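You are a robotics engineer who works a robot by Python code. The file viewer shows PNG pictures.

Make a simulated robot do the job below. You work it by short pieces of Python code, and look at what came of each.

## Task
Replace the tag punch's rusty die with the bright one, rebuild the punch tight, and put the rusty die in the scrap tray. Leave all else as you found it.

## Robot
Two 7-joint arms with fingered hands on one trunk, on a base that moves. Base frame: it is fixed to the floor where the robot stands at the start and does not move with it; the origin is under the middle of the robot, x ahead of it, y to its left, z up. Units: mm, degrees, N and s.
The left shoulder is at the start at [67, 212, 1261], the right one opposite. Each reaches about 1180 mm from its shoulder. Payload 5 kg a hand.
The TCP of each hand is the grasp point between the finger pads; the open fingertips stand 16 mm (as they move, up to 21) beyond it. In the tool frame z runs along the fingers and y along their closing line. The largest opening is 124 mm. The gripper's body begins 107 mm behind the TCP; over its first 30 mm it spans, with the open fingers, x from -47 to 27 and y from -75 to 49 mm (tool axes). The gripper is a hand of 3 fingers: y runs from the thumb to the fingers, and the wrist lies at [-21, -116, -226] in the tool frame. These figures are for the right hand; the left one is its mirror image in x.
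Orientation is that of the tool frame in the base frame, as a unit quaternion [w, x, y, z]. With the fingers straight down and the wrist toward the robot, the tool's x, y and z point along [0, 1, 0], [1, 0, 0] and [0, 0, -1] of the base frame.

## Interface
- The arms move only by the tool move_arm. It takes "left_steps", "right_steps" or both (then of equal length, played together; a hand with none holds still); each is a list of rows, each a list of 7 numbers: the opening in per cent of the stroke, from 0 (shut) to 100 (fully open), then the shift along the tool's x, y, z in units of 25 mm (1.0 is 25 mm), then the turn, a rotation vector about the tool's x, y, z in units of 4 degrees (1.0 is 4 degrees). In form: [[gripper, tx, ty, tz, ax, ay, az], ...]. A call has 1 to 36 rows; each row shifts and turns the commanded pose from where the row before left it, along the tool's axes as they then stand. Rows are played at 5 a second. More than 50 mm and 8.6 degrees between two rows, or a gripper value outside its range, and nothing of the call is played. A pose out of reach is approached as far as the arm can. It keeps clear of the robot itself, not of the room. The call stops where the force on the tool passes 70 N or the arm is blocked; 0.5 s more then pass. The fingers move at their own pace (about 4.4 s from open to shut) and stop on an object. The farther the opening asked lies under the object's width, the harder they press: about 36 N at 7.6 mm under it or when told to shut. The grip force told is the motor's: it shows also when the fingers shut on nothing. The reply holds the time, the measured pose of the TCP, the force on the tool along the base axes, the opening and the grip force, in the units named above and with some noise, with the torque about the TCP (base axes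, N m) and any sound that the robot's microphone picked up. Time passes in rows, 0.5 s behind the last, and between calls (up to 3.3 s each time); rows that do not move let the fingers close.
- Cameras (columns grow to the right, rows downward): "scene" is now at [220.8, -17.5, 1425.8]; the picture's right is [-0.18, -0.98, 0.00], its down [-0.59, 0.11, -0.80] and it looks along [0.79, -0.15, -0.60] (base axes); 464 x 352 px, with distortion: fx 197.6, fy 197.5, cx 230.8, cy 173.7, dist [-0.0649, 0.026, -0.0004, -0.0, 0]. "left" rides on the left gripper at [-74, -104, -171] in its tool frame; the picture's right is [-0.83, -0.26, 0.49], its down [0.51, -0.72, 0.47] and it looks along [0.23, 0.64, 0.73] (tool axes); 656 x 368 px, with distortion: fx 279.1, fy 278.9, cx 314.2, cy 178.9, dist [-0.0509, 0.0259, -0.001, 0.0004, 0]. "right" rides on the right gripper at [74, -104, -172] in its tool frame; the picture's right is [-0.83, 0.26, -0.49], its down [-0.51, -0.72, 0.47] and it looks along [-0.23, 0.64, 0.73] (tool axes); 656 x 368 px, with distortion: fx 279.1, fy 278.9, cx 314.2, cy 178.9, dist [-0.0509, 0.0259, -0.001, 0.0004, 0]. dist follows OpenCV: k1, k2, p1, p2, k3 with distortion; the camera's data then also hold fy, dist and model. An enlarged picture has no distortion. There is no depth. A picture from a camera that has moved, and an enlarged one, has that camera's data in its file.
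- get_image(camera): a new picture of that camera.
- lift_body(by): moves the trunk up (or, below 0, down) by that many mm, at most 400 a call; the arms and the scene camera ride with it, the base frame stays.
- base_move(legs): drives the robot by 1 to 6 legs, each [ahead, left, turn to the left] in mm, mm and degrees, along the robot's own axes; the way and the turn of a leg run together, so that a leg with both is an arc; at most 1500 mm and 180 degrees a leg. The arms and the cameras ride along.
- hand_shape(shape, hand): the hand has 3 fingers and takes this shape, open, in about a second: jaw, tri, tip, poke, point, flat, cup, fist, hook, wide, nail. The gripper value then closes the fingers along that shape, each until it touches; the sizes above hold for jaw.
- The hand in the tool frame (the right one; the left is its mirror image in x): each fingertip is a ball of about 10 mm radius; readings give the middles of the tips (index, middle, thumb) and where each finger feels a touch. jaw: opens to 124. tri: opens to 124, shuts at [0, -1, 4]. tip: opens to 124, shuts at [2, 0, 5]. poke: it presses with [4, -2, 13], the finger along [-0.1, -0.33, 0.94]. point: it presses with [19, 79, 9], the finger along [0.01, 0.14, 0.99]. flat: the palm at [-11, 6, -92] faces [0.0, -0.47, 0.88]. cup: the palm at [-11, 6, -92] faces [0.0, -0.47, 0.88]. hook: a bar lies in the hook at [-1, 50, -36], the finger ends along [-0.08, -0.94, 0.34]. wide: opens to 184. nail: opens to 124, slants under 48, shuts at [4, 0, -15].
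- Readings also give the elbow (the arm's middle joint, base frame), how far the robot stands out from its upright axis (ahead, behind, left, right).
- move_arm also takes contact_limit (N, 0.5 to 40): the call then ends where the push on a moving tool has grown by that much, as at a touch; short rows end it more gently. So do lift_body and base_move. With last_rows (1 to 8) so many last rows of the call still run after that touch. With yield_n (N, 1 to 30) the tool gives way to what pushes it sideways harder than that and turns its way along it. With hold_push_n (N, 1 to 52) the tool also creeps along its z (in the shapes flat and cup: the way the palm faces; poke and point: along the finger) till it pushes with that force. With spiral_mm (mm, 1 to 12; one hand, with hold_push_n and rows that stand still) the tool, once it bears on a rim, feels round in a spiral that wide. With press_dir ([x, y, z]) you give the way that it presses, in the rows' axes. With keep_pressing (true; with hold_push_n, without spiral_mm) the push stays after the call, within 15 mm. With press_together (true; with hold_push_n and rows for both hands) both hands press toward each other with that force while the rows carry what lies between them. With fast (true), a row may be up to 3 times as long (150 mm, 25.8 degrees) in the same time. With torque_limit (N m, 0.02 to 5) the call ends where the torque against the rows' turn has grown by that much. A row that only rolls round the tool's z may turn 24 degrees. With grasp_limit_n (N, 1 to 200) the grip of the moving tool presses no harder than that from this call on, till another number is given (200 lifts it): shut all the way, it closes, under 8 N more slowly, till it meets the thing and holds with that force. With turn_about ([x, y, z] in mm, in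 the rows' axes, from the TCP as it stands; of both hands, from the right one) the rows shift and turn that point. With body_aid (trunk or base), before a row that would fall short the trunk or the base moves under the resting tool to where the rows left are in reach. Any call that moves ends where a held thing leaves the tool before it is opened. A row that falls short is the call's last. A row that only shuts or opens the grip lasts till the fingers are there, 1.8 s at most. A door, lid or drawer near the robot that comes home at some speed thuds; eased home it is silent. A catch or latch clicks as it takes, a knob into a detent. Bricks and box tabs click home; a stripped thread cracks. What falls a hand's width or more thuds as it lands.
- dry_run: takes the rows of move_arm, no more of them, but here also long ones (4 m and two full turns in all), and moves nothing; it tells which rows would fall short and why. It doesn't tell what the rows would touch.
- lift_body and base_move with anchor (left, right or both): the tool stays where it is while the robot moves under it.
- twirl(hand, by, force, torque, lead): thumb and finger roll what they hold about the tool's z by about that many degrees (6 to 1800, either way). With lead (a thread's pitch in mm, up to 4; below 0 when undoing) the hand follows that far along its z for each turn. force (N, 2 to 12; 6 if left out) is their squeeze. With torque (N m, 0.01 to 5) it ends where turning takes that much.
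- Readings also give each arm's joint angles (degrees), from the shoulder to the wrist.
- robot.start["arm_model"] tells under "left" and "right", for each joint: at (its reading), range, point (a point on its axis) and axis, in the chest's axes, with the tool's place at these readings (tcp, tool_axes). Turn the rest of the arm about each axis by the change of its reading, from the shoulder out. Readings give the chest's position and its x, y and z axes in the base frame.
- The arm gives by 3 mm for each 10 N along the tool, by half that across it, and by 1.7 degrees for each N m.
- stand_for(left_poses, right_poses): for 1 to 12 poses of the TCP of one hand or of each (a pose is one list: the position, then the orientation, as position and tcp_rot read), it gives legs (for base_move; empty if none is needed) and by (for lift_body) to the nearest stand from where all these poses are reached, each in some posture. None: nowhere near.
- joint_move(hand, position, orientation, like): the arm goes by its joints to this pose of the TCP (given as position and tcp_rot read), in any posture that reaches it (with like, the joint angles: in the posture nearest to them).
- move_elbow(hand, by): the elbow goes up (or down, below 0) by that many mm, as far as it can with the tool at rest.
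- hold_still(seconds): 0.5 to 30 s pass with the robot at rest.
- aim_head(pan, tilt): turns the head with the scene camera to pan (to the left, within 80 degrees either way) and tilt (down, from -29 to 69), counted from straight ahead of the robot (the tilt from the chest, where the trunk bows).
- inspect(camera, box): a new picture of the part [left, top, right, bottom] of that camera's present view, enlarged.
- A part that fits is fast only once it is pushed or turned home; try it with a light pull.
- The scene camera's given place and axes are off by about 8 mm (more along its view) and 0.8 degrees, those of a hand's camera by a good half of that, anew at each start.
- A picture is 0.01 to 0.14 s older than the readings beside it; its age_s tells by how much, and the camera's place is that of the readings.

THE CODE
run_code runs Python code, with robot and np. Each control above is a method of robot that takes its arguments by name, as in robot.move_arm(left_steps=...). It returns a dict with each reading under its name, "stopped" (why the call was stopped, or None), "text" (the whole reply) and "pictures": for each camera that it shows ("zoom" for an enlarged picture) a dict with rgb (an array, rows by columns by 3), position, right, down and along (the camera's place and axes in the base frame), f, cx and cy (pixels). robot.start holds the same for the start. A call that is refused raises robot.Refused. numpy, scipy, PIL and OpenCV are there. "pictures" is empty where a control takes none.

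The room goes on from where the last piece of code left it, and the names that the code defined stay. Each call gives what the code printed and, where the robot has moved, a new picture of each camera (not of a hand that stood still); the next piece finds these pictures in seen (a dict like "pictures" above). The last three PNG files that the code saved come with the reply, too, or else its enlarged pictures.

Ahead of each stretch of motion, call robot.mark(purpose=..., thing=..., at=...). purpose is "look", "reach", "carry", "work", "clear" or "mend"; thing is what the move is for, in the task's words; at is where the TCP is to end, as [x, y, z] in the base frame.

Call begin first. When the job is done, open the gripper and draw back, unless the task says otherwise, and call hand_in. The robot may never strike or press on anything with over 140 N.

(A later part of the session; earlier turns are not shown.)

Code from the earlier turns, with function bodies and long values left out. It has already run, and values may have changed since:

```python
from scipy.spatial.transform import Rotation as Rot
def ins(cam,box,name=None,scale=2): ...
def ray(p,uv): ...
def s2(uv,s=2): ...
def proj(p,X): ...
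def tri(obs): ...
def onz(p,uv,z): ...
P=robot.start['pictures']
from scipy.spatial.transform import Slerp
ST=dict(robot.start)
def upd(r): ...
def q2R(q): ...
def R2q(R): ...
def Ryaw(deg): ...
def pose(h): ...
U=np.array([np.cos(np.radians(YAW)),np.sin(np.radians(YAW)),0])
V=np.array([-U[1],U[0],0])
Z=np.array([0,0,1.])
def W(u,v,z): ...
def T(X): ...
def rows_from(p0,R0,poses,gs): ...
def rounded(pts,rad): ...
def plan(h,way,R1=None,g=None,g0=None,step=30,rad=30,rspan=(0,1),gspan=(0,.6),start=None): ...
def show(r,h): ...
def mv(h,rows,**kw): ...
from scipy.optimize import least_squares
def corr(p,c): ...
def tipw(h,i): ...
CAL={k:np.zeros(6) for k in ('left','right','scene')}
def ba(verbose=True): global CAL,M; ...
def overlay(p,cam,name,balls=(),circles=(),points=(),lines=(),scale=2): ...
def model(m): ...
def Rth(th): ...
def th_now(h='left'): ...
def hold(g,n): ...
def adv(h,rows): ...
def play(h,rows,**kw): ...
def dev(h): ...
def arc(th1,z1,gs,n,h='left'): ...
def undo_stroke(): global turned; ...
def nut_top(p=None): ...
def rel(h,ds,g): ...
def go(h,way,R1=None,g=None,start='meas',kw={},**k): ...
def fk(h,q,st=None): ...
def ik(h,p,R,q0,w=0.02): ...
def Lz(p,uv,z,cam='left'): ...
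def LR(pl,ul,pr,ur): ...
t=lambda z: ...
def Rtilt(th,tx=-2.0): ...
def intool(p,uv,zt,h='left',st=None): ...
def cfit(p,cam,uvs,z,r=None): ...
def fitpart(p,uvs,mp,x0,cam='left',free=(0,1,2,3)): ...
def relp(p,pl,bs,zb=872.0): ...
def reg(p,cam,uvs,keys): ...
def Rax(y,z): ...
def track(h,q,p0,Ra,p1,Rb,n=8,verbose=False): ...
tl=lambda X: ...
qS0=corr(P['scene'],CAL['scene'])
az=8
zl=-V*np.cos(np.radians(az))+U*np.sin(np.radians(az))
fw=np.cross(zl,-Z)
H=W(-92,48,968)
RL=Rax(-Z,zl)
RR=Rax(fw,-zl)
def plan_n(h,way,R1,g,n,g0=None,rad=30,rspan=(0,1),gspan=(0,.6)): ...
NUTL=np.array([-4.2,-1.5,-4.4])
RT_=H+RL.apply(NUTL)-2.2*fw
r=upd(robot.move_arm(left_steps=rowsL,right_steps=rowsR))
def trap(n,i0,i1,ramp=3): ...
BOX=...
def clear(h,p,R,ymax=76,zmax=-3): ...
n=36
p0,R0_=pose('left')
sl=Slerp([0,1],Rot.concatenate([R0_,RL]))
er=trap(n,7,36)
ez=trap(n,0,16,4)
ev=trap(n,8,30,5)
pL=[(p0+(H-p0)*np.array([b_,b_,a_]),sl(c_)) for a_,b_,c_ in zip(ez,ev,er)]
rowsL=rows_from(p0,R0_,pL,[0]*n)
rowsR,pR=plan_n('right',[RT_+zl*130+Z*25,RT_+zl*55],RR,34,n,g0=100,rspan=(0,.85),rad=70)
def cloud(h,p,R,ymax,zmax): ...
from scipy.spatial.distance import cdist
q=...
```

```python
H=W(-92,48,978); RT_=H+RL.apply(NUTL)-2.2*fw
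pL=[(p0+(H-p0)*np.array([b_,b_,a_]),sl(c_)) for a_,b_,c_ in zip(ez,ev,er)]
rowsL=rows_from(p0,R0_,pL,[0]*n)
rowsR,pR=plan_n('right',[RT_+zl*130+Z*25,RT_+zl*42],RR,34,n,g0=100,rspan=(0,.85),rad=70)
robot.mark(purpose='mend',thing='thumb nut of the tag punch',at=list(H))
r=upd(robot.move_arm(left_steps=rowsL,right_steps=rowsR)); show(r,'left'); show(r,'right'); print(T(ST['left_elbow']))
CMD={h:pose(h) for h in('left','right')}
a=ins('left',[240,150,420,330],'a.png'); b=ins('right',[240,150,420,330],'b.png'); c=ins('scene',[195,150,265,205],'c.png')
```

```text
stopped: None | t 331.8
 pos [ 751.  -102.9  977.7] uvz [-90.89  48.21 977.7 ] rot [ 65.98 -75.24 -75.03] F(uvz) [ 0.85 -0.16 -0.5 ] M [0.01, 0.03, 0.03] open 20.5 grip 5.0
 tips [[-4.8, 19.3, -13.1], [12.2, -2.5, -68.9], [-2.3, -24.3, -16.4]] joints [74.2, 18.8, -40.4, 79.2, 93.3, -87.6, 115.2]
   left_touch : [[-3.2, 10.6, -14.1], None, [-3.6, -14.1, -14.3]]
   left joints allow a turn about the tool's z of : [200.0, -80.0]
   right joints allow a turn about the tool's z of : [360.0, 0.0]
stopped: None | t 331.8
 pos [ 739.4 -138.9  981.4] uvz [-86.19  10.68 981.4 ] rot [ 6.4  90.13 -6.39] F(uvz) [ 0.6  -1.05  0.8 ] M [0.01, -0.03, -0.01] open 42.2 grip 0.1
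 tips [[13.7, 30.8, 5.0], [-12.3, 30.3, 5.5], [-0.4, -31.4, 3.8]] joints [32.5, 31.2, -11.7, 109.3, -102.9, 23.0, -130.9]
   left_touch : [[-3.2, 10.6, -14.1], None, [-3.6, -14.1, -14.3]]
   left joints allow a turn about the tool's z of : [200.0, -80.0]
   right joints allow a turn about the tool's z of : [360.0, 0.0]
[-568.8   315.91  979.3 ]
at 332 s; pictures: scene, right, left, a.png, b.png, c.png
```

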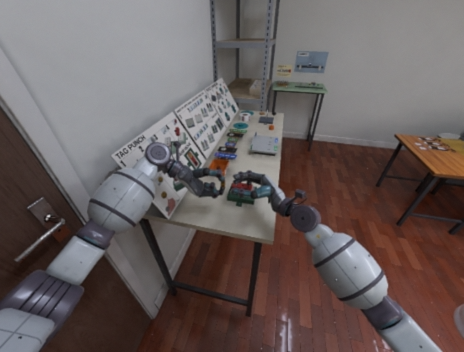

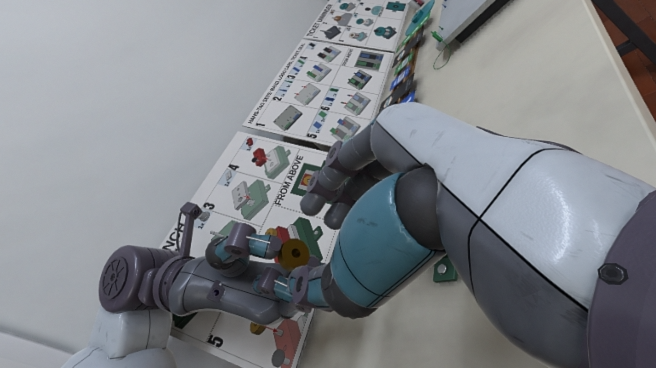

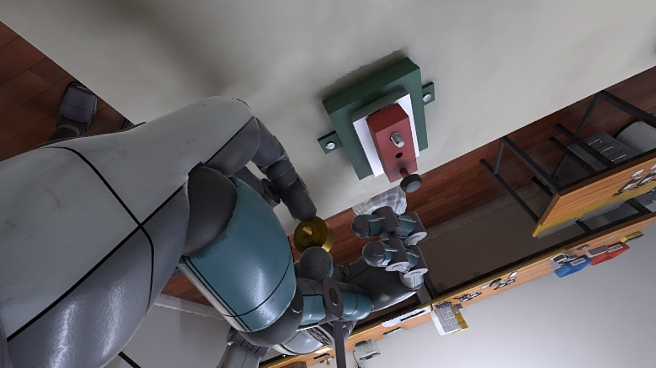

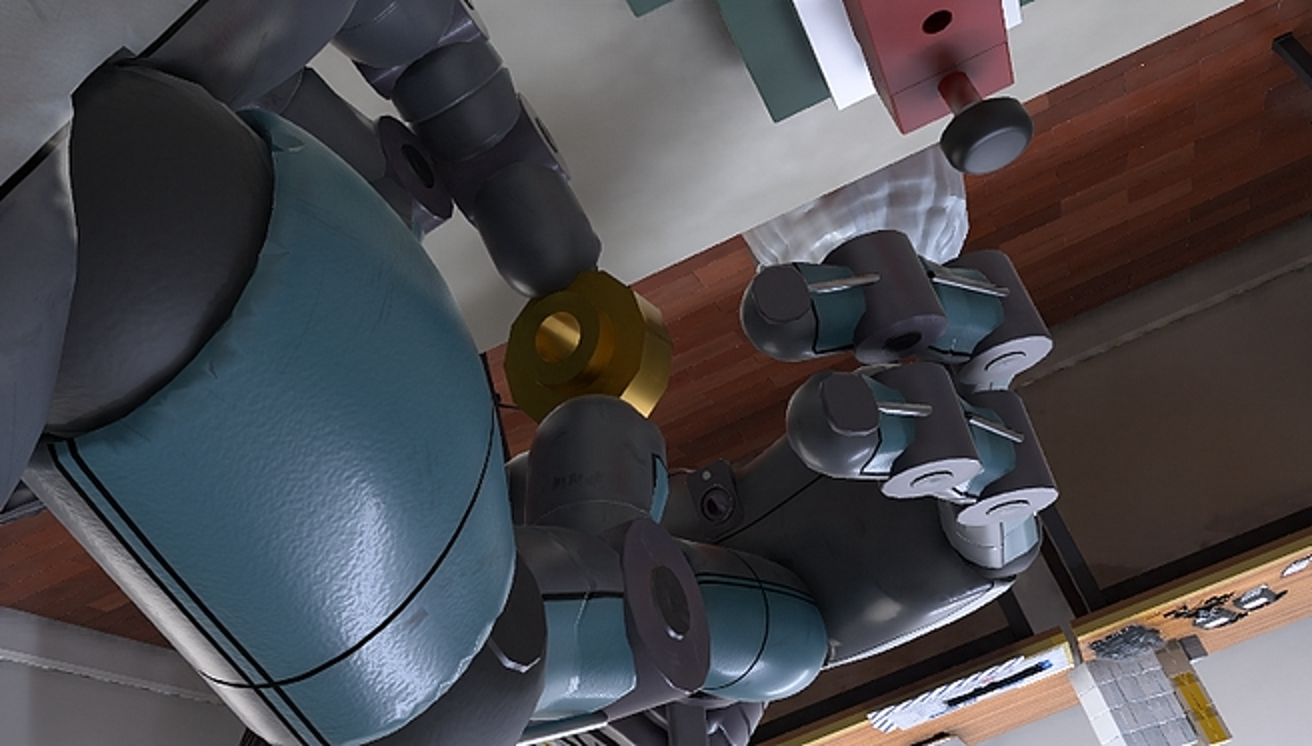

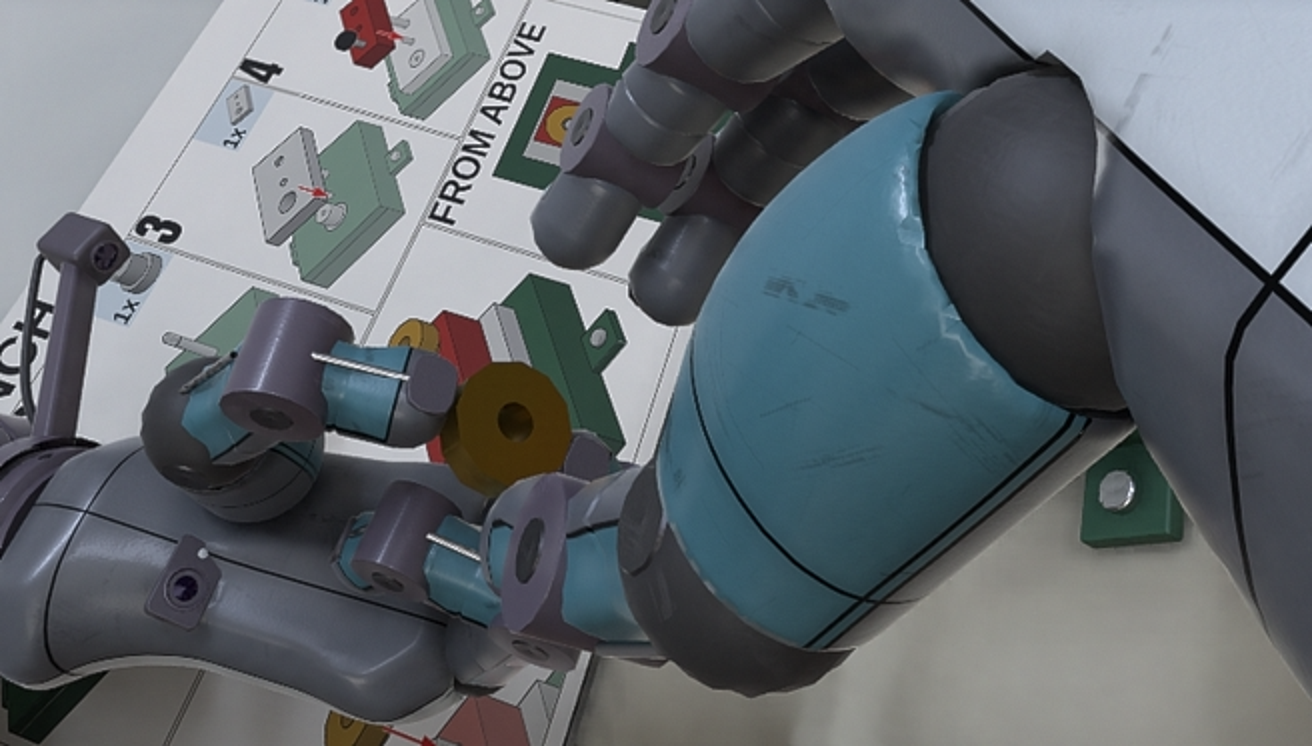

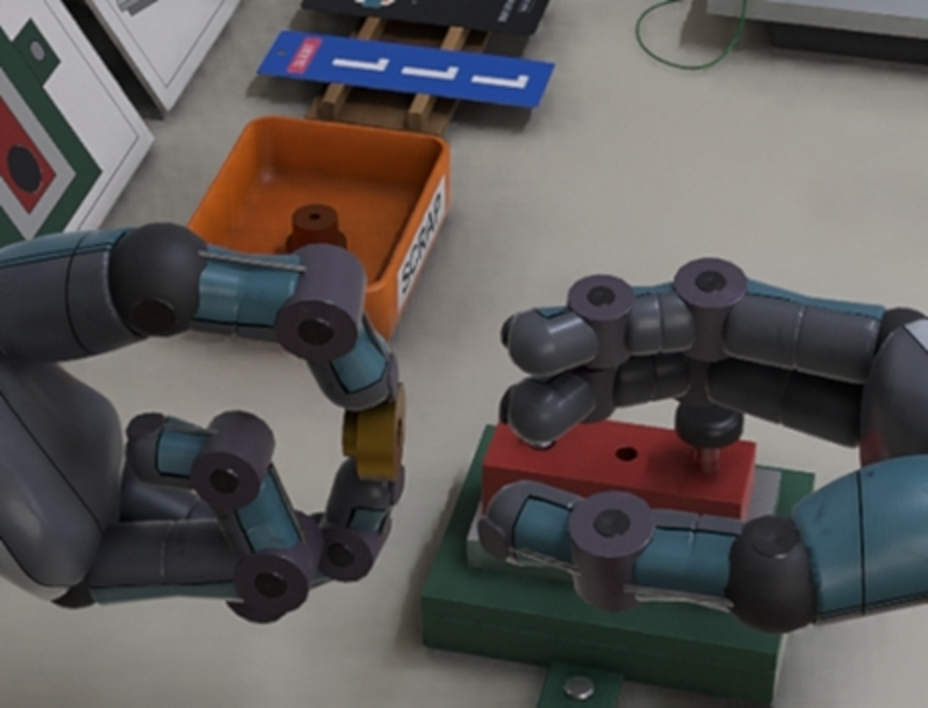

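```python
TIPR=np.array([[12.3,30.6,5.0],[-12.3,30.6,5.0],[-0.2,-32,3.6]])
def handover_fit(a,b,c,oL,oR,oS):
    P_,R_=pose('right'); w=lambda x:P_+R_.apply(x)
    qs=[(corr(a,CAL['left']),oL),(corr(b,CAL['right']),oR),(corr(c,CAL['scene']),oS)]
    def pts_(x): return dict(i=TIPR[0],m=TIPR[1],t=TIPR[2],face=x[:3],hub=x[:3]+[0,0,15])
    def res(x):
        D=pts_(x); r=[]
        for k,(q,o) in enumerate(qs):
            for n,uv in o.items():
                X=w(D[n]); s=q['f']/((X-q['position'])@q['along'])
                r+=list(((proj(q,X)[0]-s2(uv))/s+x[3+2*k:5+2*k])/(0.4 if n in('face','hub') else 0.7))
        return np.r_[r,x[3:]/3]
    s=least_squares(res,np.r_[0,2,40,np.zeros(6)]); print('face in right tool',s.x[:3],'cam offs',s.x[3:],'res',s.fun[:-6].round(1)); return s.x[:3]
fx=handover_fit(a,b,c,dict(i=(838,422),m=(788,312),hub=(558,337)),dict(i=(578,222),m=(673,280),face=(515,421)),dict(i=(540,343),m=(540,408),t=(521,520),face=(397,433)))
print('by readings',pose('right')[1].inv().apply(pose('left')[0]+pose('left')[1].apply(NUTL)-pose('right')[0]))
```

```text
face in right tool [-1.75  3.75 42.28] cam offs [ 1.1  -0.64 -0.17  0.02 -0.82  0.62] res [ 0.1  0.4  0.3  0.3 -0.3 -0.3 -0.4 -0.2  0.6 -0.5 -0.1  0.4 -0.7 -0.2 -1.2  0.8  1.3  0.3  0.4 -0.6]
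by readings [-2.48  4.89 42.2 ]
at 332 s; pictures: none, as the robot has not moved
```

```python
d=np.array([-1.9,1.9,40.0]); e=np.diff(np.r_[0,trap(10,0,10,3)]); e2=np.diff(np.r_[0,trap(10,0,4,1)])
robot.mark(purpose='mend',thing='thumb nut of the tag punch',at=list(RT_))
r=play('right',[[32,d[0]*y/25,d[1]*y/25,d[2]*x/25,0,0,0] for x,y in zip(e,e2)],contact_limit=3); show(r,'right')
a=ins('left',[260,175,390,295],'a.png'); b=ins('right',[245,170,375,290],'b.png'); c=ins('scene',[205,162,249,196],'c.png')
```

```text
stopped: None | t 334.3
 pos [ 753.3 -101.8  979.5] uvz [-89.27  50.17 979.5 ] rot [ 6.4  90.13 -6.39] F(uvz) [-0.53  0.19  1.2 ] M [0.0, -0.01, 0.0] open 40.2 grip 0.0
 tips [[12.7, 29.9, 4.1], [-12.4, 28.9, 4.8], [0.1, -31.4, 3.1]] joints [34.8, 27.0, -13.7, 108.2, -110.3, 23.8, -126.9]
   left_touch : [[-4.1, 11.2, -14.4], None, [-5.0, -14.7, -14.4]]
   right joints allow a turn about the tool's z of : [360.0, 0.0]
at 334 s; pictures: scene, right, left, a.png, b.png, c.png
```

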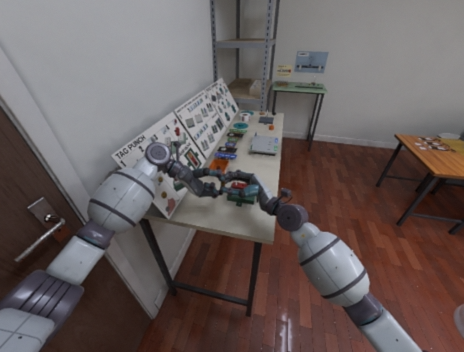

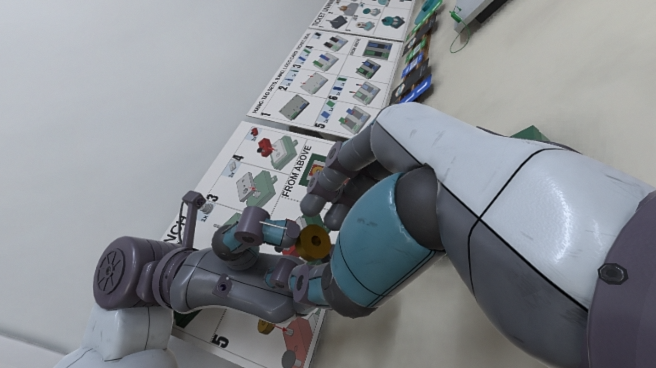

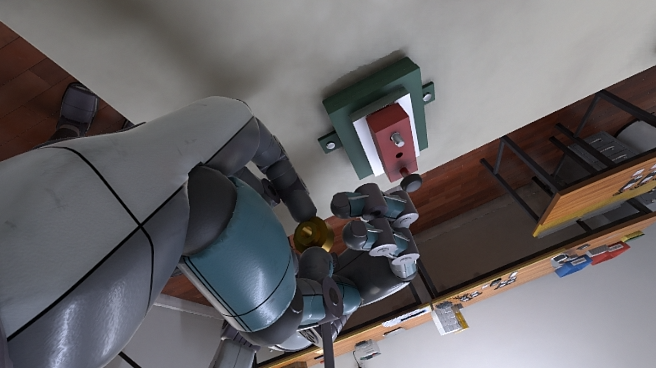

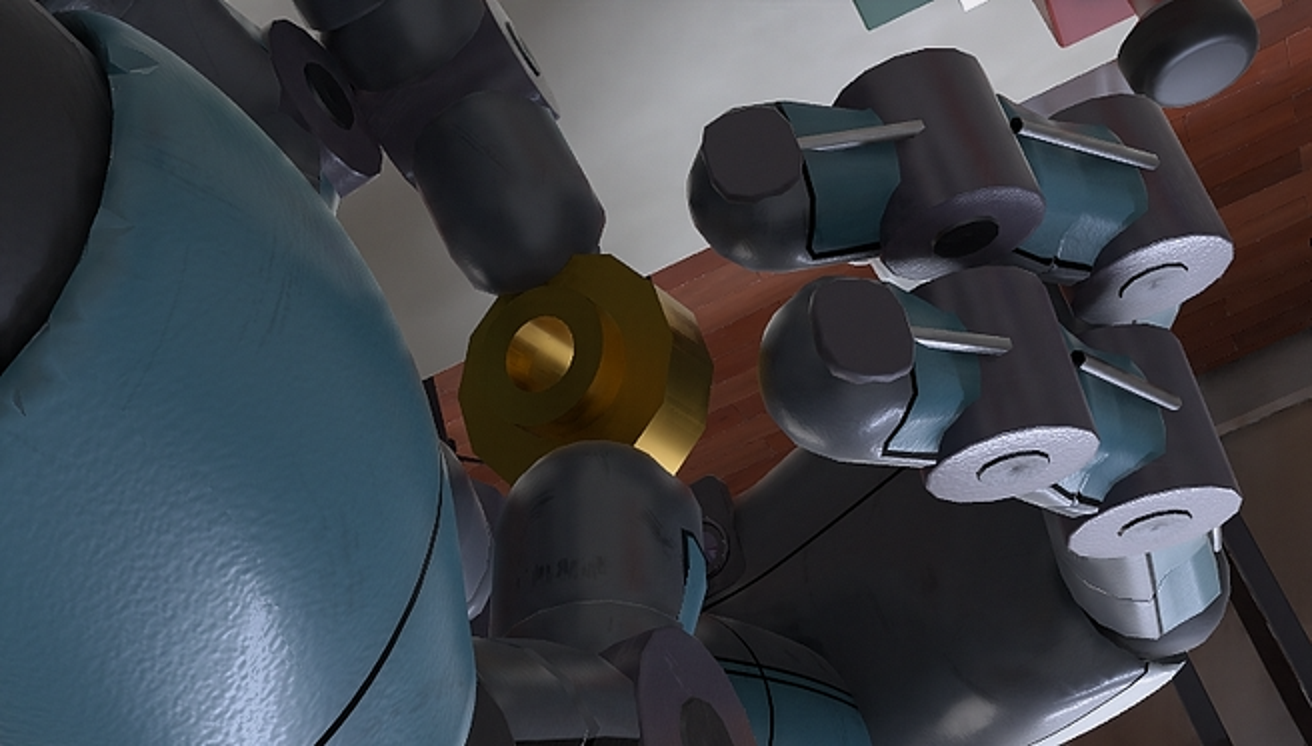

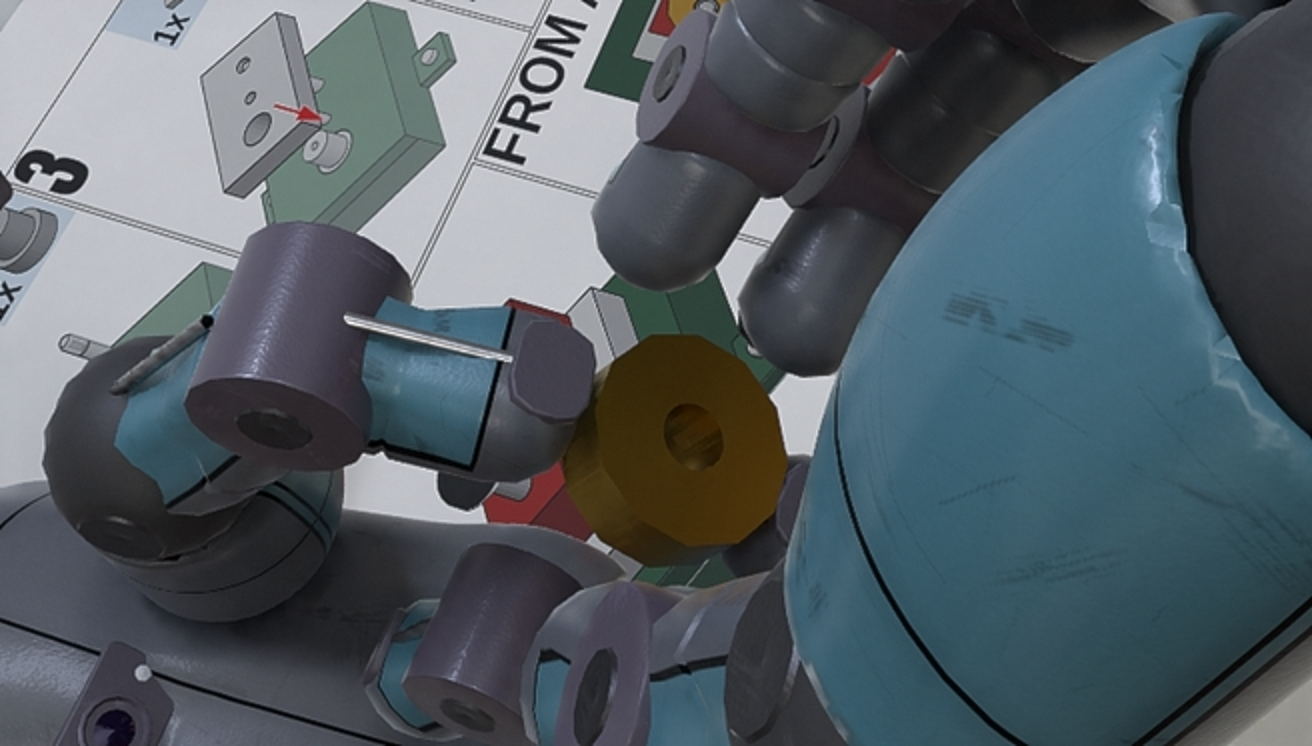

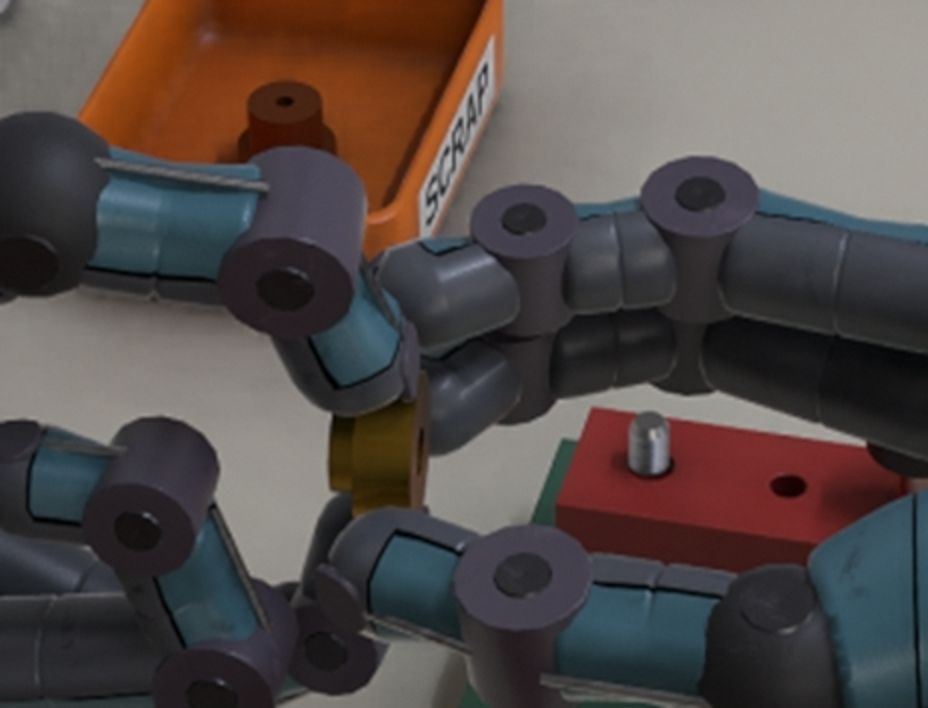

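```python
TIPR=np.array([[12.3,29.5,5.0],[-12.3,29.5,5.0],[-0.2,-31,3.6]])
fx=handover_fit(a,b,c,dict(i=(845,370),m=(770,188),hub=(540,353)),dict(i=(660,224),m=(803,312),face=(694,436)),dict(i=(425,296),m=(424,405),t=(385,566),face=(419,445)))
print('by readings',pose('right')[1].inv().apply(pose('left')[0]+pose('left')[1].apply(NUTL)-pose('right')[0]))
```

```text
face in right tool [-0.13  1.91  2.46] cam offs [ 0.63  0.23 -1.1   0.74 -1.29  0.01] res [-0.5 -0.  -0.6  0.1  0.6 -0.1 -0.2  0.1  1.  -0.4 -0.4  0.1 -0.7 -0.8  0.2 -1.   0.7  1.  -0.1  0.5]
by readings [-0.26  2.14  2.69]
at 334 s; pictures: none, as the robot has not moved
```

```python
r=play('right',[[28,0,0,1.0/25,0,0,0],[25,0,0,0.9/25,0,0,0]]+hold(0,3),grasp_limit_n=6); show(r,'right'); print(r.get('right_touch'),r['left_force'])
a=ins('left',[260,175,390,295],'a.png'); b=ins('right',[245,170,375,290],'b.png'); c=ins('scene',[205,162,249,196],'c.png')
```

```text
stopped: None | t 337.1
 pos [753.8 -97.8 979.1] uvz [-90.51  54.01 979.1 ] rot [ 6.4  90.13 -6.39] F(uvz) [ 0.11  0.71 -0.6 ] M [0.02, -0.04, 0.0] open 20.8 grip 4.8
 tips [[12.3, 20.1, 5.2], [-11.6, 17.5, 4.2], [-0.4, -20.6, 3.2]] joints [34.9, 26.8, -13.8, 108.0, -110.6, 23.7, -126.8]
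   left_mean force : [-0.44, -0.03, -0.81]
   left_touch : [[-4.8, 11.0, -14.1], None, [-4.1, -15.1, -14.4]]
   right_mean force : [0.41, 0.27, 0.19]
   right_touch : [[7.8, 13.1, 4.6], [-8.9, 10.9, 5.2], [1.4, -12.0, 3.3]]
   right joints allow a turn about the tool's z of : [360.0, 0.0]
[[7.8, 13.1, 4.6], [-8.9, 10.9, 5.2], [1.4, -12.0, 3.3]] [-0.2, 0.0, -0.8]
at 337 s; pictures: scene, right, a.png, b.png, c.png
```

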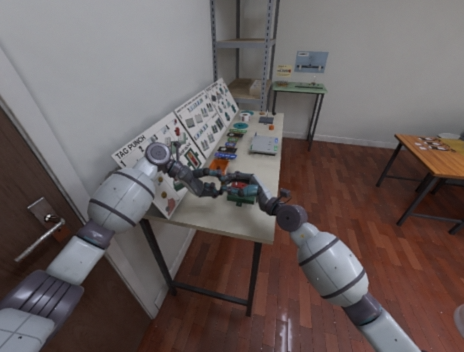

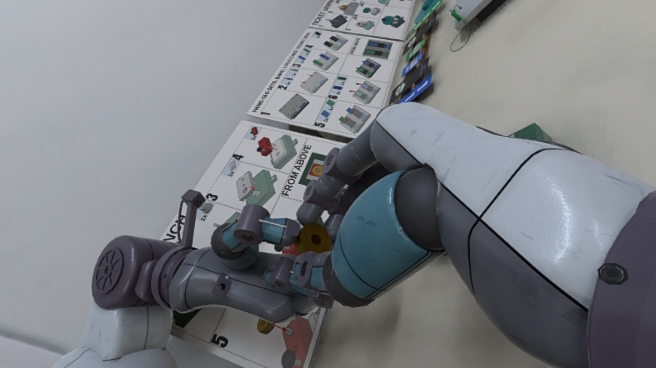

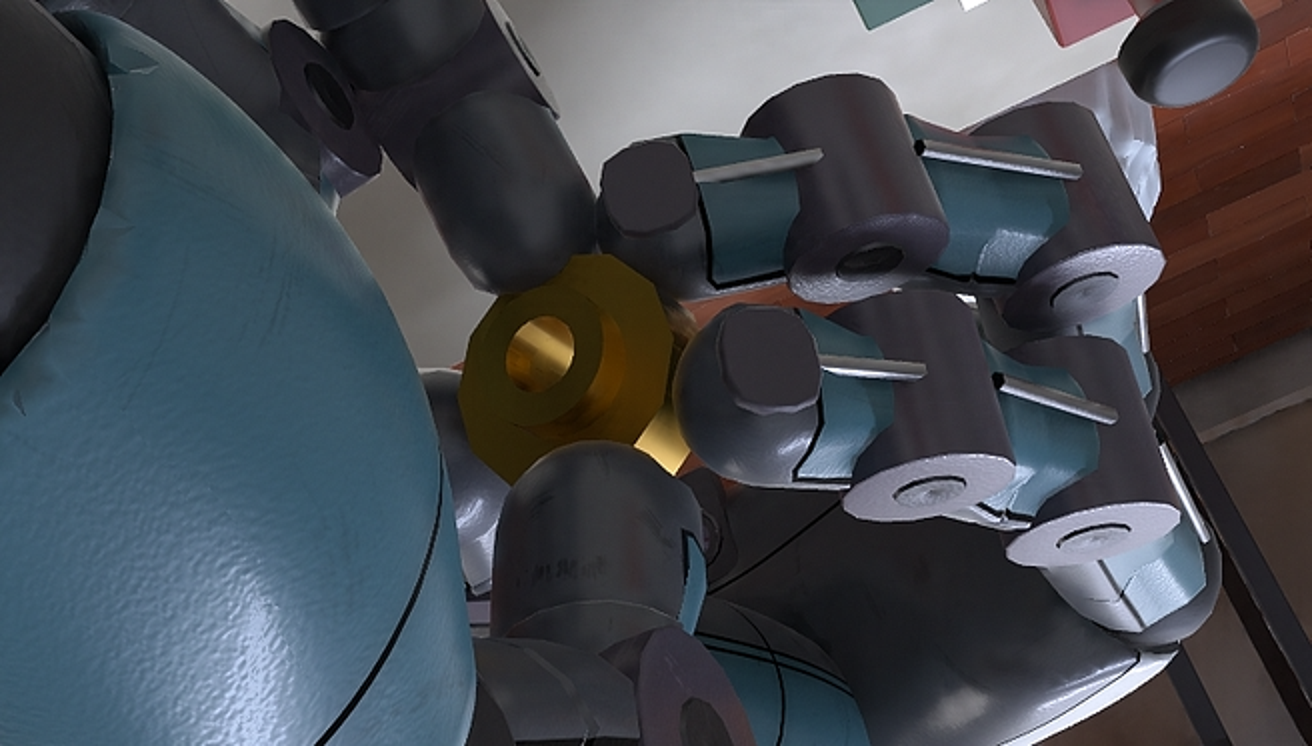

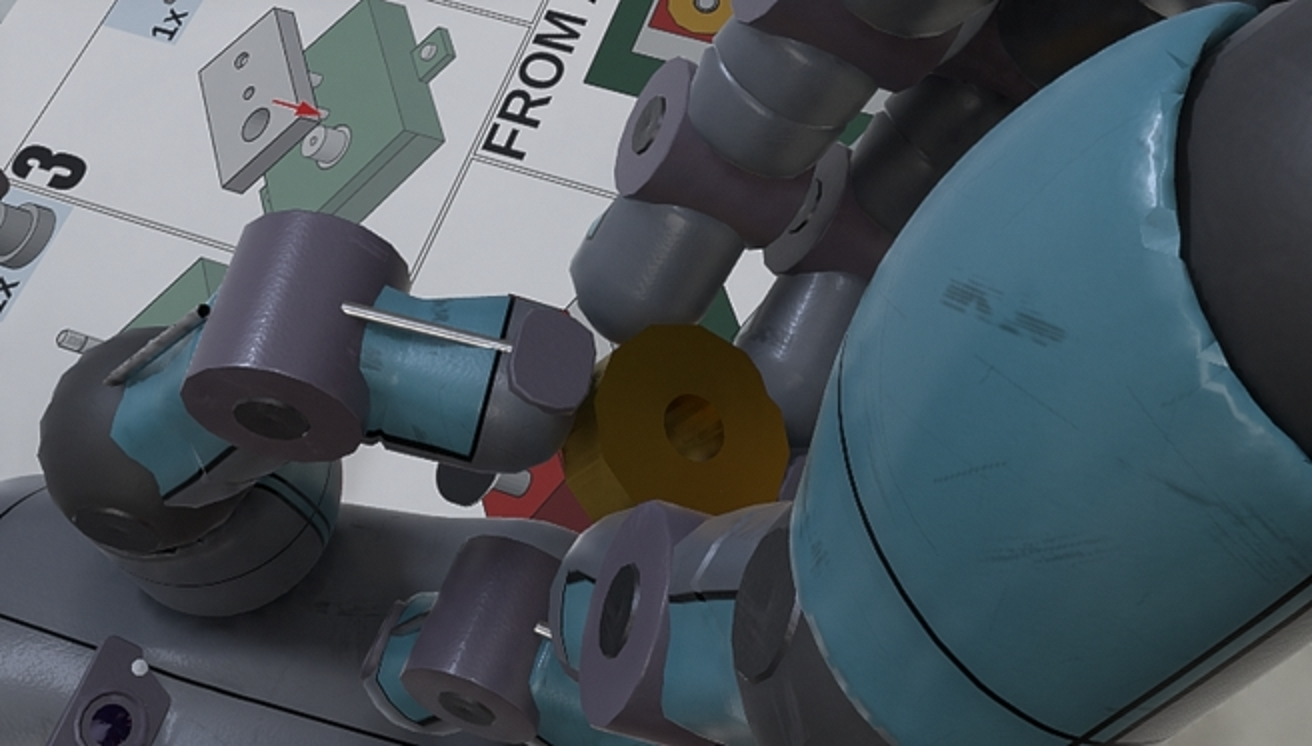

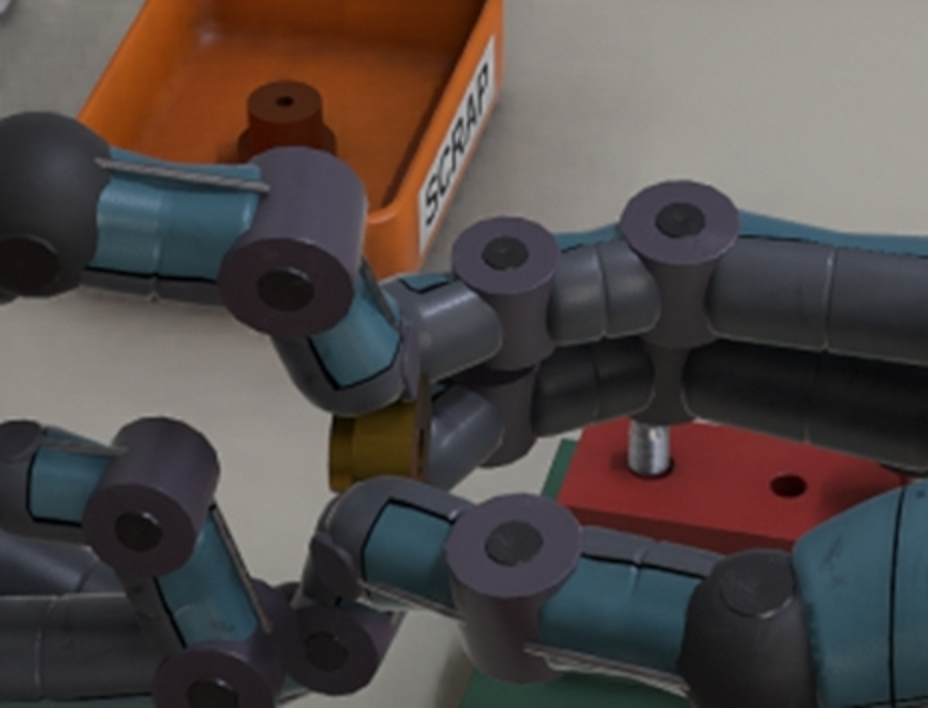

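```python
r=play('left',hold(31,1)); show(r,'right')
a=ins('left',[260,175,390,295],'a.png'); b=ins('right',[245,170,375,290],'b.png')
```

```text
stopped: None | t 338.4
 pos [753.7 -97.8 978.9] uvz [-90.6   53.97 978.9 ] rot [ 6.4  90.13 -6.39] F(uvz) [-0.62  0.37 -0.4 ] M [0.06, 0.01, -0.01] open 19.7 grip 6.4
 tips [[12.6, 20.2, 4.6], [-12.3, 17.3, 4.0], [0.6, -20.7, 3.6]] joints [34.9, 26.8, -13.8, 108.0, -110.6, 23.7, -126.9]
   left_mean force : [-0.05, 0.09, -0.26]
   right_mean force : [-0.03, -0.04, 0.1]
   right_touch : [[7.6, 13.9, 5.1], [-7.4, 10.9, 3.8], [1.1, -12.7, 3.4]]
   left joints allow a turn about the tool's z of : [200.0, -80.0]
at 338 s; pictures: scene, left, a.png, b.png
```

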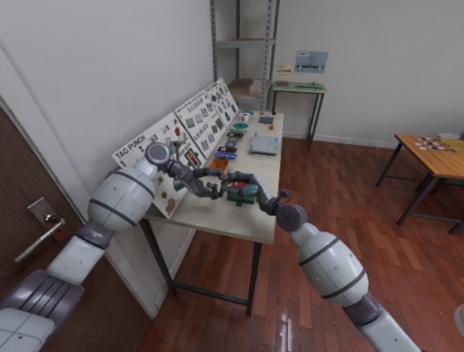

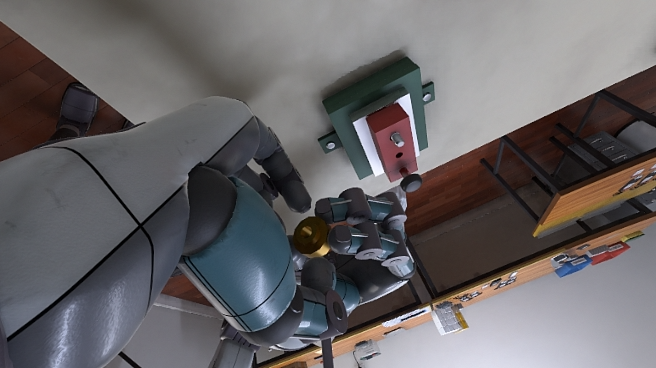

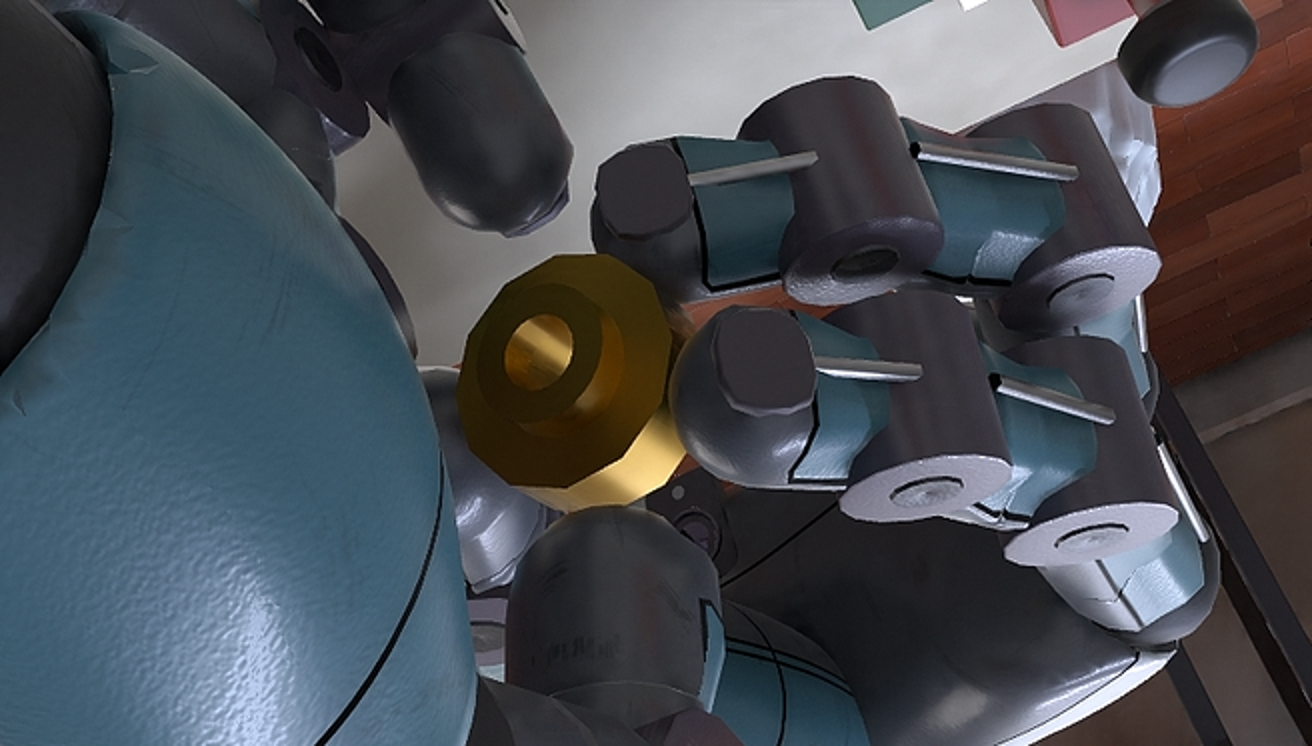

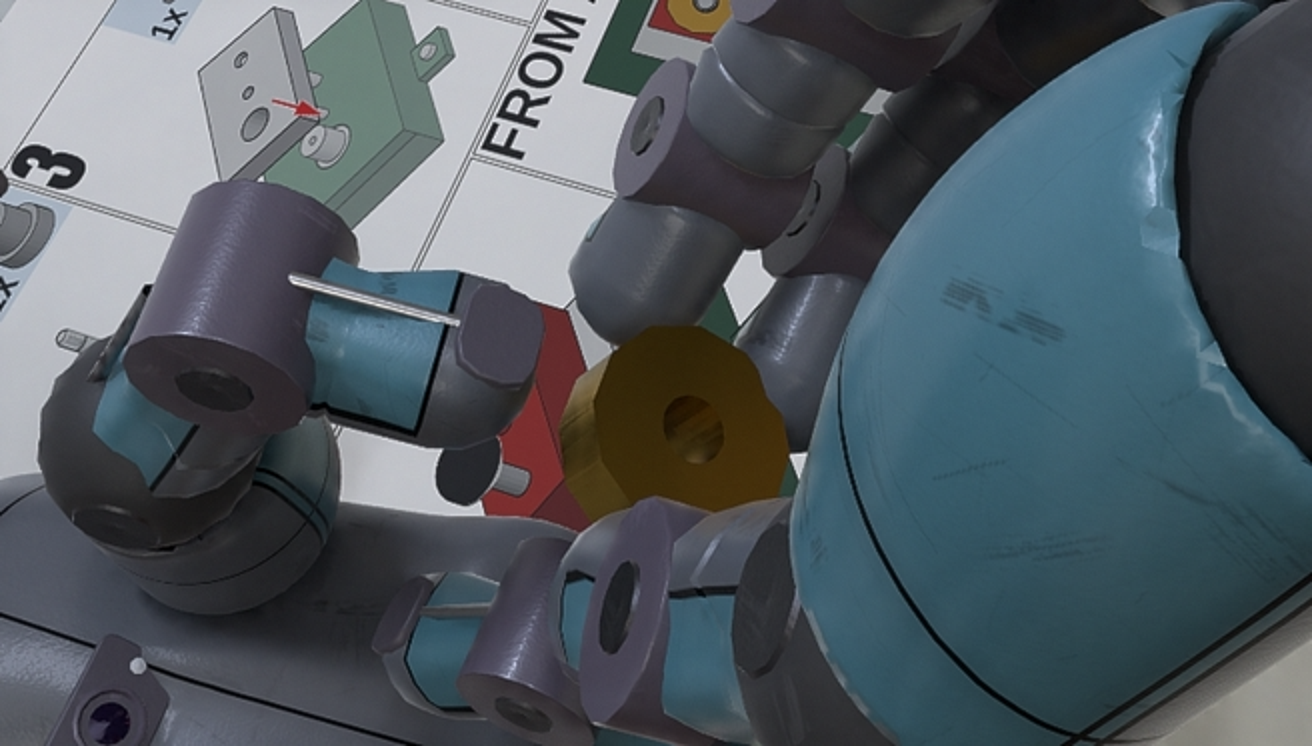

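```python
o,d=ray(qS0,(109,157)); X=T(o+d*((-200-T(o)[0])/(d@U))); print('poster top',X); TH=np.arctan2(X[2]-850,X[1]-249); print(np.degrees(TH))
def spheres(h,q):
    p,R,k=fk(h,q); sx=-1 if h=='left' else 1; S=[]
    for c_,r_ in [((0,25,-5),28),((0,-28,-5),24),((0,45,-35),32),((0,-45,-45),26),((-5,25,-75),36),((0,-35,-90),36),((-8,-15,-115),50),((-15,-60,-160),48),((74,-104,-172),26),((35,-95,-180),20),((-21,-116,-226),62)]:
        S.append((p+R.apply([sx*c_[0],c_[1],c_[2]]),r_))
    for t,r_ in [(.2,72),(.35,80),(.55,60),(.8,60),(1,85)]: S.append((k[5]+(k[3]-k[5])*t,r_))
    return np.array([s[0] for s in S]),np.array([s[1] for s in S])
def d_poster(C,r):
    X=T(C); s=np.clip((X[:,1]-249)*np.cos(TH)+(X[:,2]-850)*np.sin(TH),0,300); N=np.stack([np.maximum(X[:,0],-200),249+s*np.cos(TH),850+s*np.sin(TH)],1)
    return (np.linalg.norm(X-N,axis=1)-r).min()
def d_wall(C,r):
    X=T(C); hd=np.stack([np.clip(X[:,0],-510,-400),np.full(len(X),425),np.full(len(X),1030)],1)
    return min((472-X[:,1]-r).min(),(np.linalg.norm(X-hd,axis=1)-r-10).min())
def d_arms(A,B): return (cdist(A[0],B[0])-A[1][:,None]-B[1][None]).min()
qr={}
q=track('right',np.array(ST['right_joint angles']),*pose('right'),W(3,32.7,945),Rth(-45)); qr[-45]=q
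for th in (-20,0,20): qr[th]=track('right',q,W(3,32.7,945),Rth(-45),W(3,32.7,925),Rth(th))
SR={th:spheres('right',q) for th,q in qr.items()}
ql=np.array(ST['left_joint angles']); A=spheres('left',ql); print('now',d_poster(*A),d_wall(*A))
out=[]
for du in (-20,-60,-100,-140):
  for dv in (20,50,80):
    for dz in (-20,0,40):
      for yaw in (0,25):
        q,e=ik('left',pose('left')[0]+du*U+dv*V+dz*Z,Rot.from_rotvec([0,0,np.radians(yaw)])*pose('left')[1],ql); A=spheres('left',q)
        v=[d_poster(*A),d_wall(*A),min(d_arms(A,S) for S in SR.values())]; out.append((round(min(v)),du,dv,dz,yaw,np.round(v),q.round(0)))
for o_ in sorted(out,key=lambda x:-x[0])[:10]: print(o_)
```

```text
poster top [-200.    403.9  1110.35]
59.24835815633668
   right [  78.   37.  -46.   96. -133.   75. -158.] maxerr 0.0 margin 14 elbow [-252. -443. 1038.] max v -443 wrist [ -64.  -64. 1170.]
   right [  76.   33.  -47.   98. -150.   86. -132.] maxerr 0.0 margin 14 elbow [-259. -417. 1016.] max v -417 wrist [ -98.  -27. 1150.]
   right [  76.   29.  -47.   97. -159.   98. -116.] maxerr 0.0 margin 5 elbow [-259. -381. 1007.] max v -381 wrist [-113.   11. 1150.]
   right [  79.   25.  -50.   93. -163.  109.  -99.] maxerr 0.0 margin 1 elbow [-252. -346. 1015.] max v -346 wrist [-113.   52. 1150.]
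now 18.180768160058093 36.41895184571172
(51, -60, 20, -20, 25, array([77., 51., 65.]), array([ 58.,  27., -34., 105.,  77., -73., 141.]))
(47, -60, 20, 0, 25, array([87., 48., 47.]), array([ 59.,  27., -33., 106.,  77., -74., 143.]))
(45, -100, 20, -20, 25, array([79., 45., 82.]), array([ 54.,  30., -32., 111.,  77., -73., 143.]))
(41, -100, 20, 0, 25, array([89., 41., 67.]), array([ 55.,  30., -31., 112.,  77., -74., 144.]))
(40, -140, 20, -20, 25, array([94., 40., 98.]), array([ 50.,  32., -29., 116.,  77., -73., 144.]))
(36, -20, 50, -20, 25, array([40., 36., 44.]), array([ 62.,  26., -34.,  97.,  80., -73., 137.]))
(36, -140, 20, 0, 25, array([103.,  36.,  84.]), array([ 51.,  32., -29., 117.,  78., -75., 146.]))
(34, -20, 50, 0, 25, array([49., 34., 35.]), array([ 63.,  26., -34.,  98.,  80., -74., 138.]))
(33, -60, 50, -20, 25, array([51., 33., 72.]), array([ 58.,  29., -33., 103.,  80., -73., 138.]))
(33, -100, 20, 40, 25, array([110.,  33.,  40.]), array([ 58.,  30., -30., 113.,  78., -77., 148.]))
at 338 s; pictures: none, as the robot has not moved
```

```python
n=36
p0,Ra=pose('left'); PK=p0-70*U+20*V-10*Z; RK=Rot.from_rotvec([0,0,np.radians(25)])*Ra
sl=Slerp([0,1],Rot.concatenate([Ra,RK])); e=trap(n,5,19,3)
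pL=[(p0+(PK-p0)*x,sl(x)) for x in e]; rowsL=rows_from(p0,Ra,pL,[31]*n)
p1,Rb=pose('right'); RS=Rth(-48); NIR=np.array([0.,1.8,0]); AX=W(3.0,32.8,0)
tg=AX+941*Z-RS.apply(NIR)
rowsR,pR=plan_n('right',[p1+zl*45,tg+45*Z,tg],RS,0,n,rad=[20,35],rspan=(.15,.88))
print([round(clear('right',*x,ymax=55,zmax=17)) for x in pR])
qa,qb=np.array(ST['left_joint angles']),np.array(ST['right_joint angles']); o=[]
for x,y in zip(pL,pR):
    qa,_=ik('left',*x,qa); qb,_=ik('right',*y,qb); A=spheres('left',qa); o.append((round(d_arms(A,spheres('right',qb))),round(d_poster(*A)),round(d_wall(*A)),round(float(x[1].inv().apply(y[0]-x[0])[2]))))
print(o); print(qa,qb)
print(max(np.linalg.norm(w[4:])*4 for w in rowsR)); print(robot.dry_run(left_steps=rowsL,right_steps=rowsR)['text'][:300])
```

```text
[16, 16, 16, 17, 17, 17, 17, 16, 17, 20, 22, 24, 26, 28, 28, 29, 28, 30, 29, 24, 23, 20, 19, 18, 16, 15, 13, 12, 8, 5, 1, 0, 0, 0, 0, 0]
[(-19, 18, 37, -5), (-19, 18, 37, -4), (-18, 18, 37, -3), (-18, 18, 37, 0), (-17, 18, 37, 3), (-14, 19, 38, 7), (-11, 21, 40, 12), (-9, 25, 45, 19), (-5, 32, 45, 27), (1, 41, 46, 36), (8, 45, 48, 46), (17, 49, 45, 56), (26, 54, 42, 65), (35, 61, 39, 73), (44, 69, 37, 81), (53, 79, 35, 89), (62, 83, 33, 97), (70, 82, 33, 102), (76, 82, 32, 106), (81, 82, 32, 108), (87, 82, 32, 110), (92, 82, 32, 112), (97, 82, 32, 114), (101, 82, 32, 116), (104, 82, 32, 117), (106, 82, 32, 118), (106, 82, 32, 118), (105, 82, 32, 119), (105, 82, 32, 119), (102, 82, 32, 119), (99, 82, 32, 119), (97, 82, 32, 119), (95, 82, 32, 119), (93, 82, 32, 119), (92, 82, 32, 119), (92, 82, 32, 119)]
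[ 59.06  30.   -35.77 106.9   78.76 -70.78 143.02] [  78.07   37.91  -47.13   96.07 -130.15   73.51 -160.77]
5.526711940931639
every row is in reach
left fingertips at the last pose, as now bent (base frame): [[697.0, -40.0, 938.0], [675.0, 2.0, 972.0], [696.0, -38.0, 999.0]]
right fingertips at the last pose, as now bent (base frame): [[841.0, -140.0, 936.0], [848.0, -164.0, 937.0], [809.0, -168.0, 937.0]]
at 338 s; pictures: scene
```

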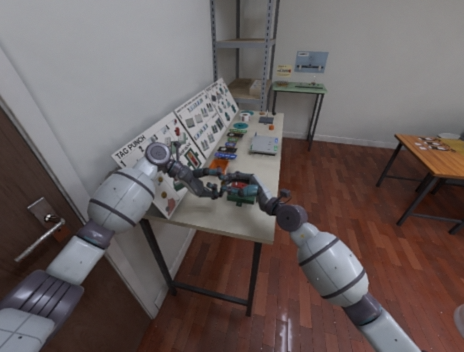

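```python
print(len(rowsL),len(rowsR))
print('tg',tg,T(tg))
print(np.round(np.array(rowsR),2)[[0,1,10,20,34,35]])
print(np.round(np.array(rowsL),2)[[0,1,10,20,34,35]])
print(ST['text'][:1500])
```

```text
36 36
tg [ 827.92 -157.24  941.  ] [  1.8   31.46 941.  ]
[[ 0.    0.   -0.   -0.01  0.    0.    0.  ]
 [ 0.    0.   -0.   -0.04  0.    0.    0.  ]
 [ 0.   -0.01  0.05 -0.21  0.37 -1.02 -0.37]
 [ 0.   -0.08  0.24 -0.02  0.44 -1.21 -0.44]
 [ 0.    0.    0.    0.04  0.    0.    0.  ]
 [ 0.    0.    0.    0.01  0.    0.    0.  ]]
[[31.    0.    0.    0.    0.    0.    0.  ]
 [31.    0.    0.    0.    0.    0.    0.  ]
 [31.    0.23  0.04 -0.14  0.   -0.57  0.01]
 [31.    0.    0.    0.    0.    0.    0.  ]
 [31.    0.    0.    0.    0.    0.    0.  ]
 [31.    0.    0.    0.    0.    0.    0.  ]]
clock: 338.4
left_position: [750.9, -102.8, 977.8]
left_tcp_rot: [0.108, -0.104, -0.696, 0.702]
left_force: [-1.0, -0.1, -0.9]
left_mean force: [-0.05, 0.09, -0.26]
left_ft_torque: [0.0, -0.01, -0.02]
left_opening: 39.0
left_grasp_force: 0.1
left_shape: nail
left_fingertips: [[-4.1, 30.3, -14.4], [11.4, -4.0, -58.9], [-2.9, -31.3, -15.5]]
left_joint angles: [74.3, 18.8, -40.4, 79.1, 93.3, -87.6, 115.1]
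left_elbow: [431.0, 341.7, 979.3]
right_position: [753.7, -97.8, 978.9]
right_tcp_rot: [-0.422, 0.566, 0.42, 0.569]
right_force: [-0.4, 0.6, -0.4]
right_mean force: [-0.03, -0.04, 0.1]
right_ft_torque: [0.06, 0.01, -0.01]
right_opening: 19.7
right_grasp_force: 6.4
right_shape: tri
right_fingertips: [[12.6, 20.2, 4.6], [-12.3, 17.3, 4.0], [0.6, -20.7, 3.6]]
right_touch: [[7.6, 13.9, 5.1], [-7.4, 10.9, 3.8], [1.1, -12.7, 3.4]]
right_joint angles: [34.9, 26.8, -13.8, 108.0, -110.6, 23.7, -126.9]
right_elbow: [171.0, -417.2, 842.3]
left joints allow a turn about the tool's z of: [200.0, -80.0]
trunk travel left (down, up): [-453.0, 111.0]
robot x, y, heading: [0.1, 0.3, 0.0]
stands out: [897.0, 260.0, 439.0, 507.0]
chest position: [49.2, -0.0, 1269.3]
chest axes: [[0.9041, 0.0, -0.4273], [0.0, 1.0, 0.0], [0.4273, 0.0, 0.9041]]
head pan, tilt: [-10.6, 36.6]
at 338 s; pictures: none, as the robot has not moved
```

```python
robot.mark(purpose='carry',thing='thumb nut of the tag punch',at=[float(x) for x in tg])
r=upd(robot.move_arm(left_steps=rowsL,right_steps=rowsR))
CMD={h:pose(h) for h in ('left','right')}
print(r['stopped']); show(r,'right'); show(r,'left')
print(ST['right_joint angles'],ST['right_fingertips'],ST['right_touch'],th_now('right'))
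```

```text
None
stopped: None | t 346.1
 pos [ 828.2 -160.3  940.3] uvz [  3.34  28.81 940.3 ] rot [  0.1    0.06 -47.84] F(uvz) [ 0.34 -0.5  -0.6 ] M [-0.03, -0.01, -0.01] open 19.7 grip 6.2
 tips [[12.6, 20.2, 4.6], [-12.1, 17.3, 4.8], [-1.1, -19.9, 2.8]] joints [78.4, 38.2, -47.4, 95.9, -129.8, 73.4, -160.7]
   right_touch : [[7.3, 14.4, 4.3], [-7.0, 10.0, 4.1], [1.2, -12.1, 3.2]]
   left joints allow a turn about the tool's z of : [360.0, -90.0]
   right joints allow a turn about the tool's z of : [330.0, -10.0]
stopped: None | t 346.1
 pos [695.  -54.2 968.4] uvz [-162.22   68.68  968.4 ] rot [ 50.7  -92.94 -92.72] F(uvz) [ 0.34 -0.5   0.1 ] M [0.01, -0.04, 0.04] open 38.6 grip 0.0
 tips [[-4.1, 30.3, -14.4], [12.0, -4.3, -56.7], [-3.4, -30.5, -16.6]] joints [59.8, 30.8, -36.7, 107.3, 78.9, -70.1, 143.8]
   right_touch : [[7.3, 14.4, 4.3], [-7.0, 10.0, 4.1], [1.2, -12.1, 3.2]]
   left joints allow a turn about the tool's z of : [360.0, -90.0]
   right joints allow a turn about the tool's z of : [330.0, -10.0]
[78.4, 38.2, -47.4, 95.9, -129.8, 73.4, -160.7] [[12.6, 20.2, 4.6], [-12.1, 17.3, 4.8], [-1.1, -19.9, 2.8]] [[7.3, 14.4, 4.3], [-7.0, 10.0, 4.1], [1.2, -12.1, 3.2]] -47.84235621753151
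at 346 s; pictures: scene, right, left
```

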